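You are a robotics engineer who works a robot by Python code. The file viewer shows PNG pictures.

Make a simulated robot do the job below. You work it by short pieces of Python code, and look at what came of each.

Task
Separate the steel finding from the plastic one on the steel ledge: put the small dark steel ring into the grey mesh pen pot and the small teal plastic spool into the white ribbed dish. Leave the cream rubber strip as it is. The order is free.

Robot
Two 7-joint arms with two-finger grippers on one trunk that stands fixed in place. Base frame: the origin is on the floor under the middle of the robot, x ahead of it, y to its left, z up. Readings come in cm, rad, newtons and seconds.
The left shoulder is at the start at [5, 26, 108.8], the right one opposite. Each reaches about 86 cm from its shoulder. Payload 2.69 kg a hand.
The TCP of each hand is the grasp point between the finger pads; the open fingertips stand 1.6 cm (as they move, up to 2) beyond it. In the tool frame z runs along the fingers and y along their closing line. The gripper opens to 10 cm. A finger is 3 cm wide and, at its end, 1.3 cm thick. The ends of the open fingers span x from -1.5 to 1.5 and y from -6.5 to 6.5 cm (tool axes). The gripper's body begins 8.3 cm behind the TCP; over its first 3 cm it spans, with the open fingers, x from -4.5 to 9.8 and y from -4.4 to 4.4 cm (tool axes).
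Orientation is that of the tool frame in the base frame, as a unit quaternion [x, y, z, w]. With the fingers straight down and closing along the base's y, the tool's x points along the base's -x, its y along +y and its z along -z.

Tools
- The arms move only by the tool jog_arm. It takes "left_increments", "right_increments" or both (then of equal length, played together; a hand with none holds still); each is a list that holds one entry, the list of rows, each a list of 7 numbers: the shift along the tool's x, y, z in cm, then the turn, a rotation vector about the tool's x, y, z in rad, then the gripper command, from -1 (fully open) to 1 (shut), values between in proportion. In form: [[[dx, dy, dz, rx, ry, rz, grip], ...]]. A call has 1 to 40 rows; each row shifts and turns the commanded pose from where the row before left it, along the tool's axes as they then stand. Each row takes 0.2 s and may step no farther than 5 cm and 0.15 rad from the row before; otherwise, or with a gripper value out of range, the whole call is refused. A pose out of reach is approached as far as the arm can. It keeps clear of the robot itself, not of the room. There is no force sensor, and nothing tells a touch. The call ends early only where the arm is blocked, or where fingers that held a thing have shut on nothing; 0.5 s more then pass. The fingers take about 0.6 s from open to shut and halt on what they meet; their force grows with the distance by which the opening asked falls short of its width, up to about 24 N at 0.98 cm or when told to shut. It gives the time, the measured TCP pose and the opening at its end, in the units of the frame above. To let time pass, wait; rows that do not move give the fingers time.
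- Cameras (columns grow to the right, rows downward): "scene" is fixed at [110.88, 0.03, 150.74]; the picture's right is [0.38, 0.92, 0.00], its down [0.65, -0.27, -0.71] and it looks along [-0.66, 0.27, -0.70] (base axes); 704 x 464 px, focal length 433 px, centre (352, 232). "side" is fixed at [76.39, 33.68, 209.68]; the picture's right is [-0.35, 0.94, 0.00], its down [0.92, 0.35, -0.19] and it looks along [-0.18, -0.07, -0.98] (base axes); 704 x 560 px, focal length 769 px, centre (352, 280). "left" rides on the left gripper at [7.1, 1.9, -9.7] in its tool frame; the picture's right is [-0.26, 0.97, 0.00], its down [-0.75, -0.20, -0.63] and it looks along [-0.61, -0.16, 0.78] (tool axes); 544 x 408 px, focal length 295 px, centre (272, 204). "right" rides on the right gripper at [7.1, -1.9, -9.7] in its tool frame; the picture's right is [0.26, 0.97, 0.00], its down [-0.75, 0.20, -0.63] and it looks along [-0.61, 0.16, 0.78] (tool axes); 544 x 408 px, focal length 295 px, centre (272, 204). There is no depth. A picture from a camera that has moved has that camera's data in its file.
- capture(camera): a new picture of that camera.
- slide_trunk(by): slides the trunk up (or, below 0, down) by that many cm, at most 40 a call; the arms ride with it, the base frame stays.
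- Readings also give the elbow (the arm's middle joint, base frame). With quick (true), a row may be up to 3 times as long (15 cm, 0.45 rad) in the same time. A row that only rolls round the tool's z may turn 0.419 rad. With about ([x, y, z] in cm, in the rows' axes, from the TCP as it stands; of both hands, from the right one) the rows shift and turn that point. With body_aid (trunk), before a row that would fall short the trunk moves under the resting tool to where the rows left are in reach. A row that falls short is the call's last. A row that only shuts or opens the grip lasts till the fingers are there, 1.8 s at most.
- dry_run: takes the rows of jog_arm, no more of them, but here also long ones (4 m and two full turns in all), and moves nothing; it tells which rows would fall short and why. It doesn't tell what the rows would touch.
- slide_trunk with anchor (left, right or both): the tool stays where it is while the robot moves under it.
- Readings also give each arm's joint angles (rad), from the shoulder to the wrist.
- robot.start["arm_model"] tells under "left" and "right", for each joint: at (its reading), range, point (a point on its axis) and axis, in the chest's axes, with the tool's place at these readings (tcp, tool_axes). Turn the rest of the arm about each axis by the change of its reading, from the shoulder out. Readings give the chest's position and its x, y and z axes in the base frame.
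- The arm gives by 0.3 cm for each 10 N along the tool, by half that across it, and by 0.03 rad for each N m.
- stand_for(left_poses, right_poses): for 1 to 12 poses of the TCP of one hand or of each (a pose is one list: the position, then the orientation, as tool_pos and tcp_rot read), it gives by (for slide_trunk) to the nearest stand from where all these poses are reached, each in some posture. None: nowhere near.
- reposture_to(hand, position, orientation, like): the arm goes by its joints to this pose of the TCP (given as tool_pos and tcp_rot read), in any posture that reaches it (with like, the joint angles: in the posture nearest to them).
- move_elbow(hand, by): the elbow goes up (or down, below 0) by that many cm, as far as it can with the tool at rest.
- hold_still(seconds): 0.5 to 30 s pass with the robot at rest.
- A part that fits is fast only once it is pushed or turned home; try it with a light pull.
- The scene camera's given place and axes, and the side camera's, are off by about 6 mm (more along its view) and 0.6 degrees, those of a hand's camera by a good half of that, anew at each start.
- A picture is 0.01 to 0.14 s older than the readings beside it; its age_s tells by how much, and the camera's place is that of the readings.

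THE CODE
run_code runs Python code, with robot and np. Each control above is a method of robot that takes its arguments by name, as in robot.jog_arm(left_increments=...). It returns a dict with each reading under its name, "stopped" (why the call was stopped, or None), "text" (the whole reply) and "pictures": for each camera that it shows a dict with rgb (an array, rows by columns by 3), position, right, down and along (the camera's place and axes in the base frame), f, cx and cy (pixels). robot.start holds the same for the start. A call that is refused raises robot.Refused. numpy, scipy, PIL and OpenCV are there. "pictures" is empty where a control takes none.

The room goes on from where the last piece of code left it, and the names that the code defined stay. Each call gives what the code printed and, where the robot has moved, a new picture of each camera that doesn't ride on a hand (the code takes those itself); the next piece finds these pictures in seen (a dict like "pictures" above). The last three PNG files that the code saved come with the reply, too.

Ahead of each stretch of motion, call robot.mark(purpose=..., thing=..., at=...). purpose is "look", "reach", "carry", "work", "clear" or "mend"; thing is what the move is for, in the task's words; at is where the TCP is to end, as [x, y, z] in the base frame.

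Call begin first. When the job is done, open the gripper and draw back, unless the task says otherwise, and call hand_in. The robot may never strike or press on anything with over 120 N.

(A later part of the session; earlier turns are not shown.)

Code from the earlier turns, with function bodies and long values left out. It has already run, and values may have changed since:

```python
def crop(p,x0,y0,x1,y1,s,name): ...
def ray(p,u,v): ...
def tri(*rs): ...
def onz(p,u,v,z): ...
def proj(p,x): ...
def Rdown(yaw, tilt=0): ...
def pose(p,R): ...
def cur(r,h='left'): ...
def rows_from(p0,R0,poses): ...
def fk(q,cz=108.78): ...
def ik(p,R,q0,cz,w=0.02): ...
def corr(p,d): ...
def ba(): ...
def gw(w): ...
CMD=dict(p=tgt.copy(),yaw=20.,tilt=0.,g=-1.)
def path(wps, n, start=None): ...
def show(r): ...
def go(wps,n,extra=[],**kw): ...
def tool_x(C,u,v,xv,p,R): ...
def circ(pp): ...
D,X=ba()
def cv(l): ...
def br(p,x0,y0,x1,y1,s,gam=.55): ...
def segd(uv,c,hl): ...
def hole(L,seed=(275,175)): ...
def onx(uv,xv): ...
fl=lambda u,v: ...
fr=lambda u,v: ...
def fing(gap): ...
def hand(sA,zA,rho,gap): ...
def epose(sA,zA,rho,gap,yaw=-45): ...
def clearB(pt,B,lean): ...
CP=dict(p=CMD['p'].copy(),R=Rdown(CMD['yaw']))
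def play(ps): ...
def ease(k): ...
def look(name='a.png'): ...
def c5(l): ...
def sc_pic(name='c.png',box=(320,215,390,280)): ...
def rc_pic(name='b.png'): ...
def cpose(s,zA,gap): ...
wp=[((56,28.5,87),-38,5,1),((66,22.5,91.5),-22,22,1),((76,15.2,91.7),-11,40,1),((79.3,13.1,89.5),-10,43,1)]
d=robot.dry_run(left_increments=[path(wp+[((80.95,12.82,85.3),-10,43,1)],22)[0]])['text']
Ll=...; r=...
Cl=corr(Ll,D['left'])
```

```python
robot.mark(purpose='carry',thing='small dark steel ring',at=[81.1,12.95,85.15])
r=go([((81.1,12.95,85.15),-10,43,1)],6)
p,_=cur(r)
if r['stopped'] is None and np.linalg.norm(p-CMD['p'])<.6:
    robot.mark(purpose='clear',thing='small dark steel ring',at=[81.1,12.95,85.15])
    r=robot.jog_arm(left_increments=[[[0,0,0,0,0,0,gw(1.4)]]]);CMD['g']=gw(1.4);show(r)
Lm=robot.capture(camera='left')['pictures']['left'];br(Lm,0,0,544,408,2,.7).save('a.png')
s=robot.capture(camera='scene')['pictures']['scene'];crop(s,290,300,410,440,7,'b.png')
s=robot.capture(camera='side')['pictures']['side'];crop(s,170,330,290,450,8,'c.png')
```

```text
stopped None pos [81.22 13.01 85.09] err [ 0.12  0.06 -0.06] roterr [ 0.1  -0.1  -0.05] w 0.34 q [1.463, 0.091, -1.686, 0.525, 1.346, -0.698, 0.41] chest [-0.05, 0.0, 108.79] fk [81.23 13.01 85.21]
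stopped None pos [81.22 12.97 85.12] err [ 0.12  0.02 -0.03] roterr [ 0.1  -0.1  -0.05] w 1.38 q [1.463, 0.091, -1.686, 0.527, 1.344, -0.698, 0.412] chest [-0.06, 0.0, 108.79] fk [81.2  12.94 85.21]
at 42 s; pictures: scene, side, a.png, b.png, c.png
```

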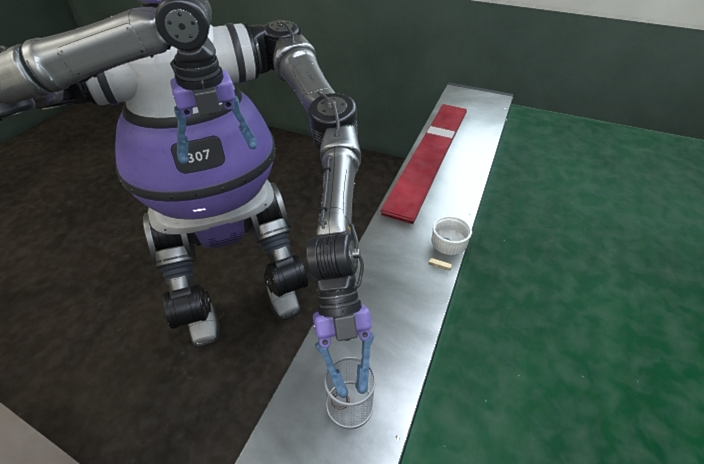

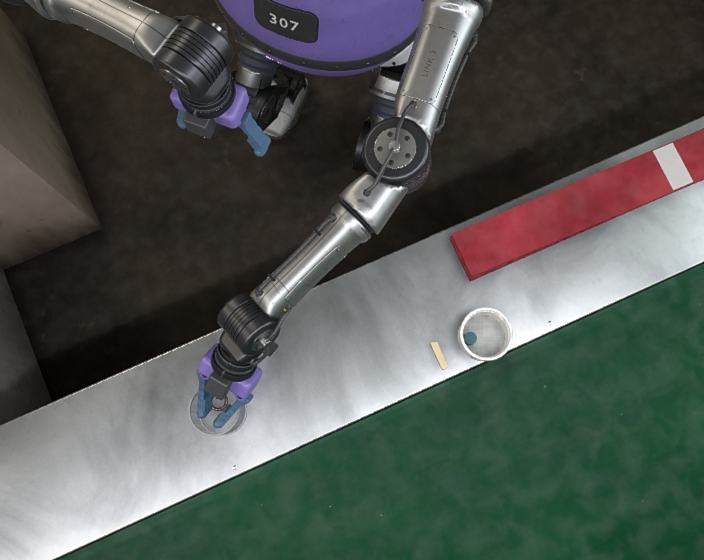

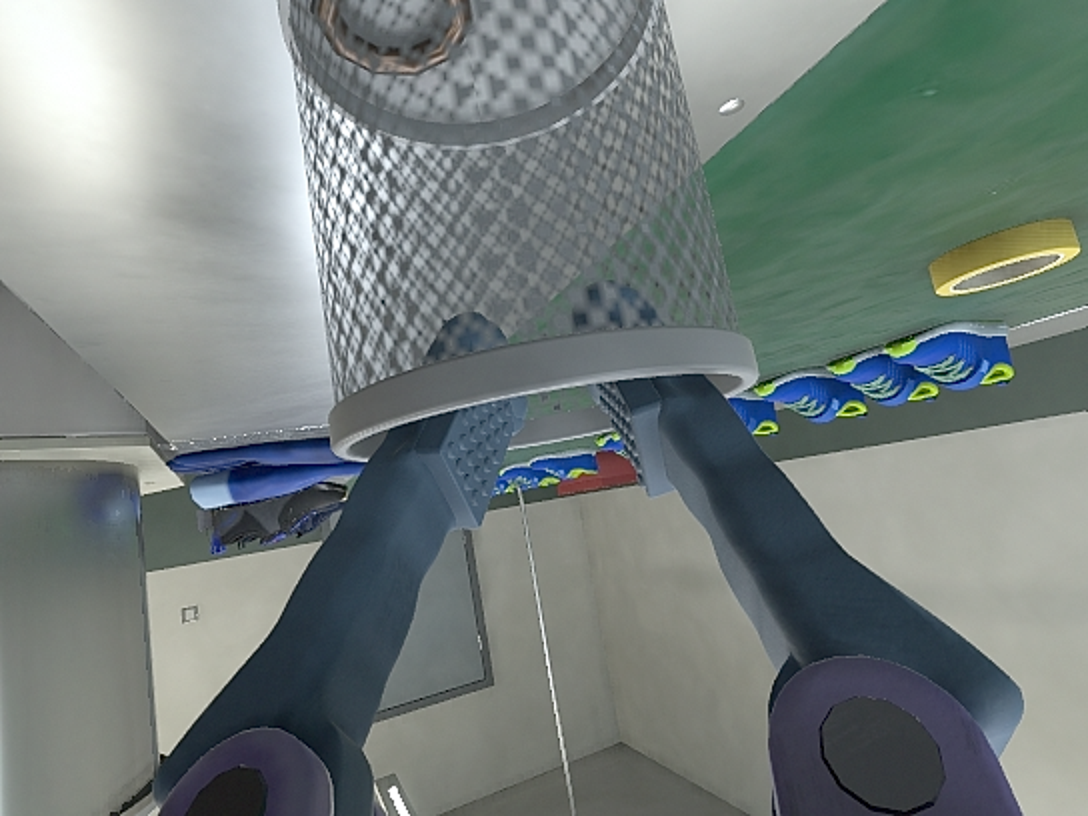

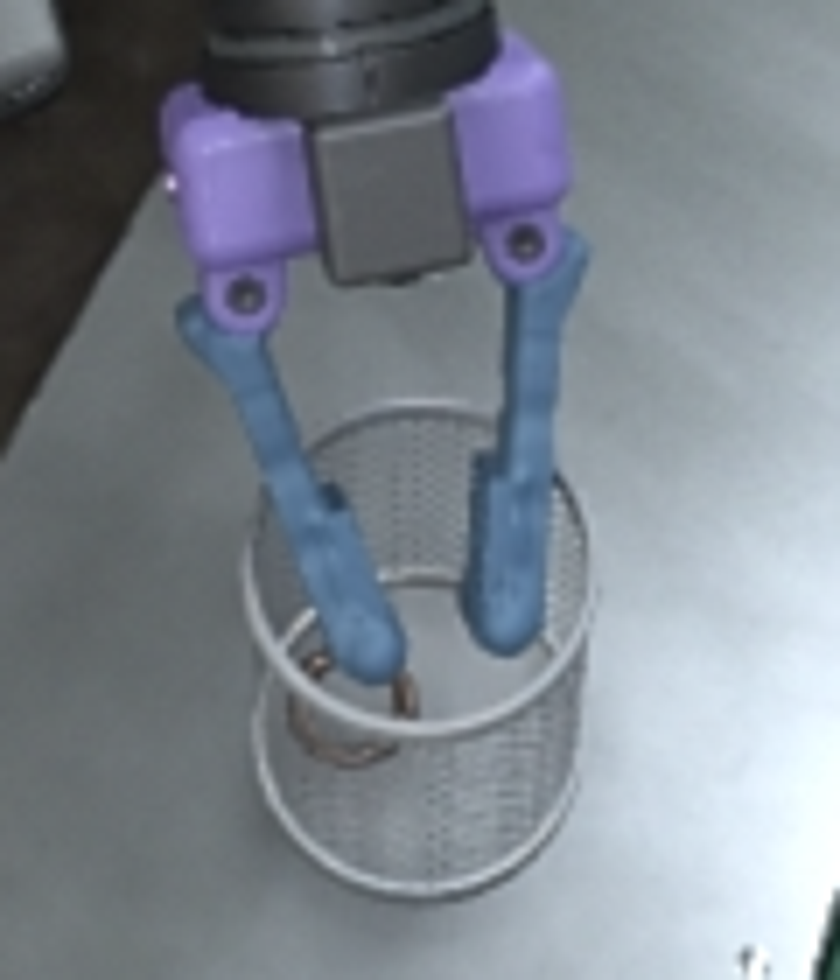

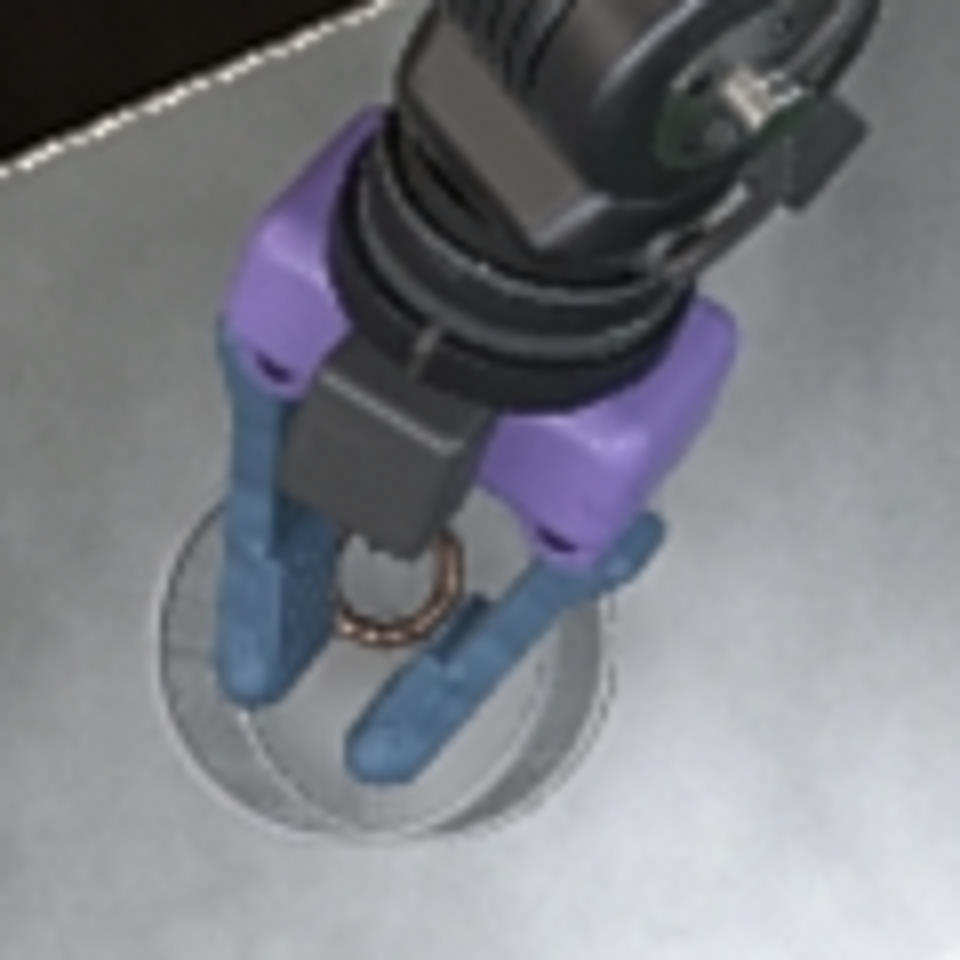

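```python
g=CMD['g']
robot.mark(purpose='clear',thing='grey mesh pen pot',at=[66,22,101])
r=go([((79.2,13.2,90),-10,43,g),((74,16,96.5),-9,36,-1),((66,22,101),-6,25,-1)],11)
s=robot.capture(camera='side')['pictures']['side'];crop(s,170,280,530,450,4,'a.png')
s=robot.capture(camera='scene')['pictures']['scene'];crop(s,300,200,500,440,4,'b.png')
```

```text
stopped None pos [ 65.87  22.09 100.84] err [-0.13  0.09 -0.16] roterr [ 0.2  -0.1   0.06] w 10.0 q [1.874, 0.595, -1.735, 1.339, 1.552, -1.283, 0.656] chest [0.01, -0.02, 108.77] fk [ 65.96  22.03 100.95]
at 44 s; pictures: scene, side, a.png, b.png
```

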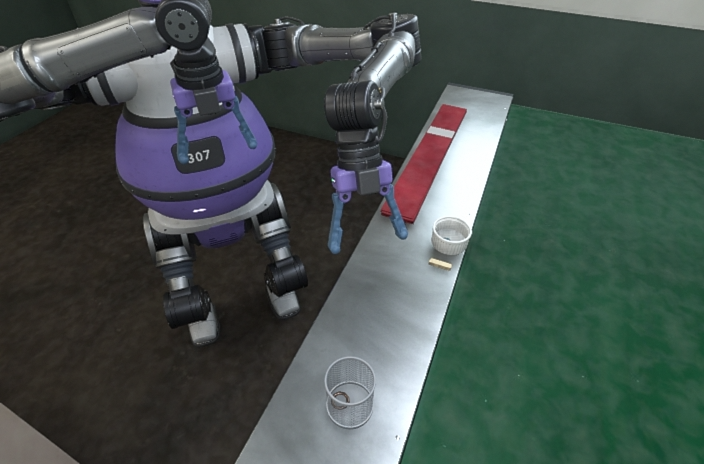

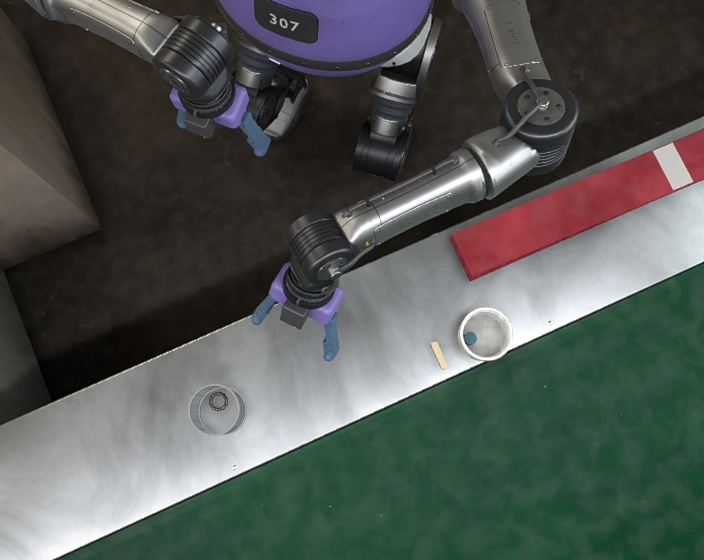

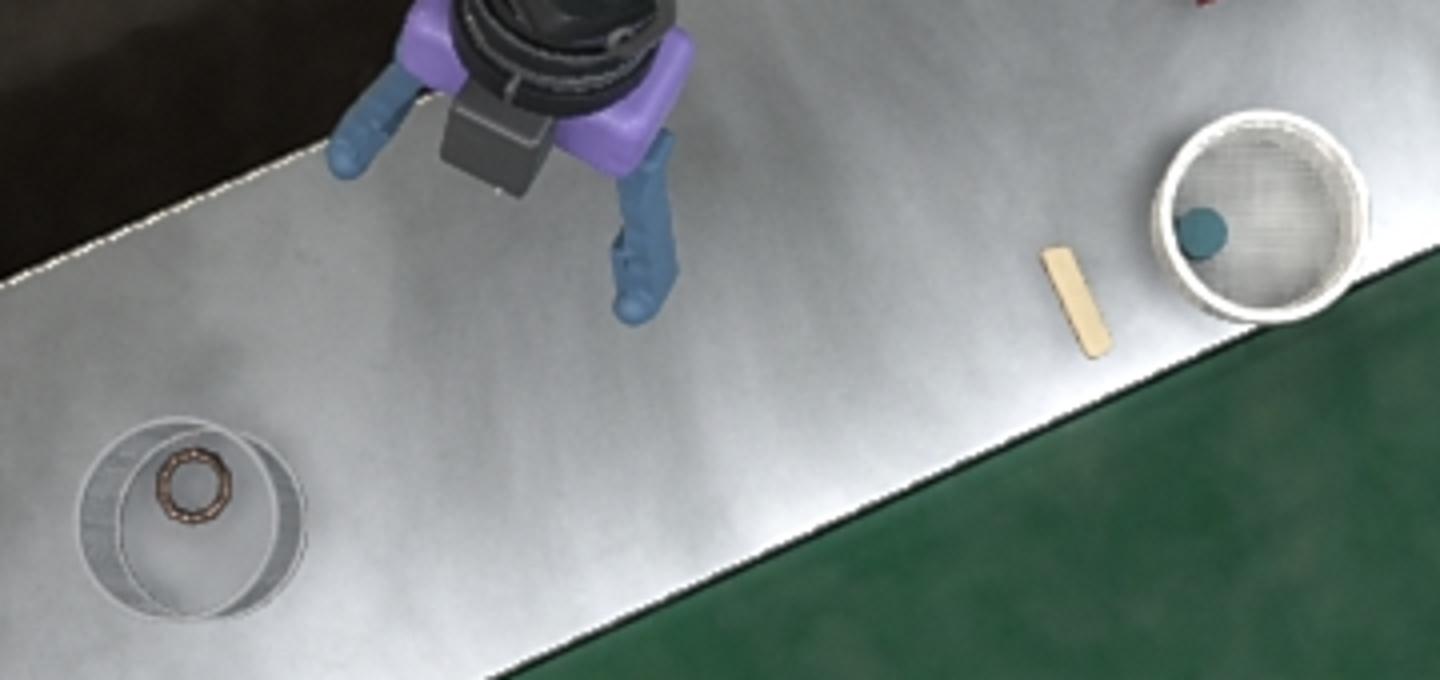

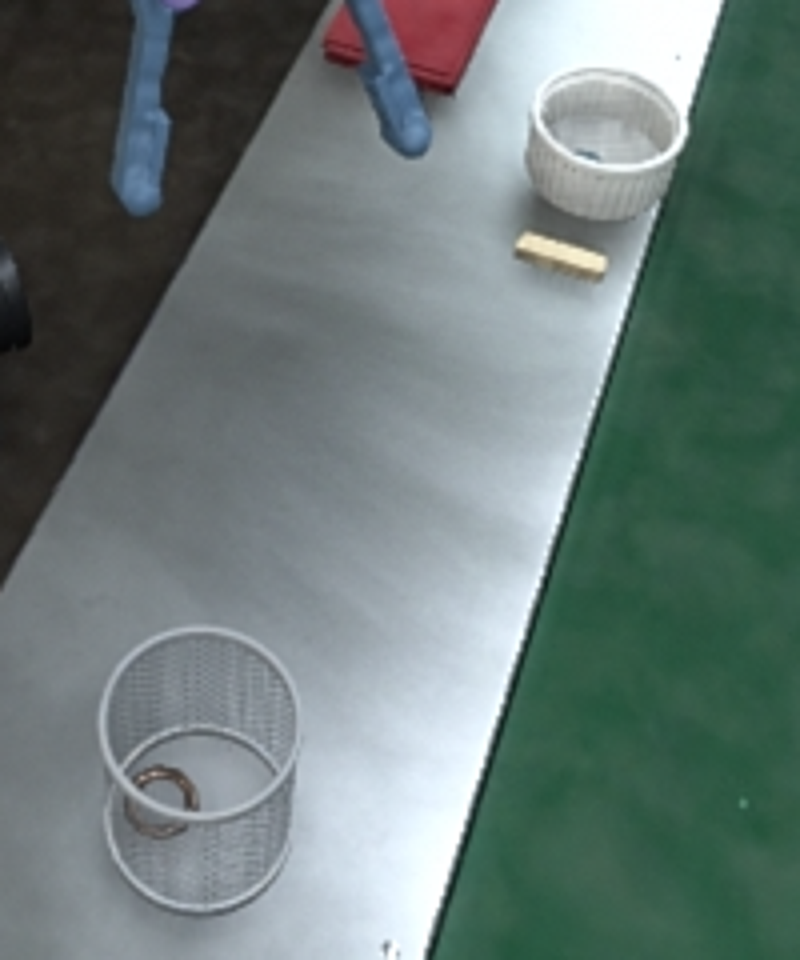

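Request:
hand_in()

```text
Handed in.
```

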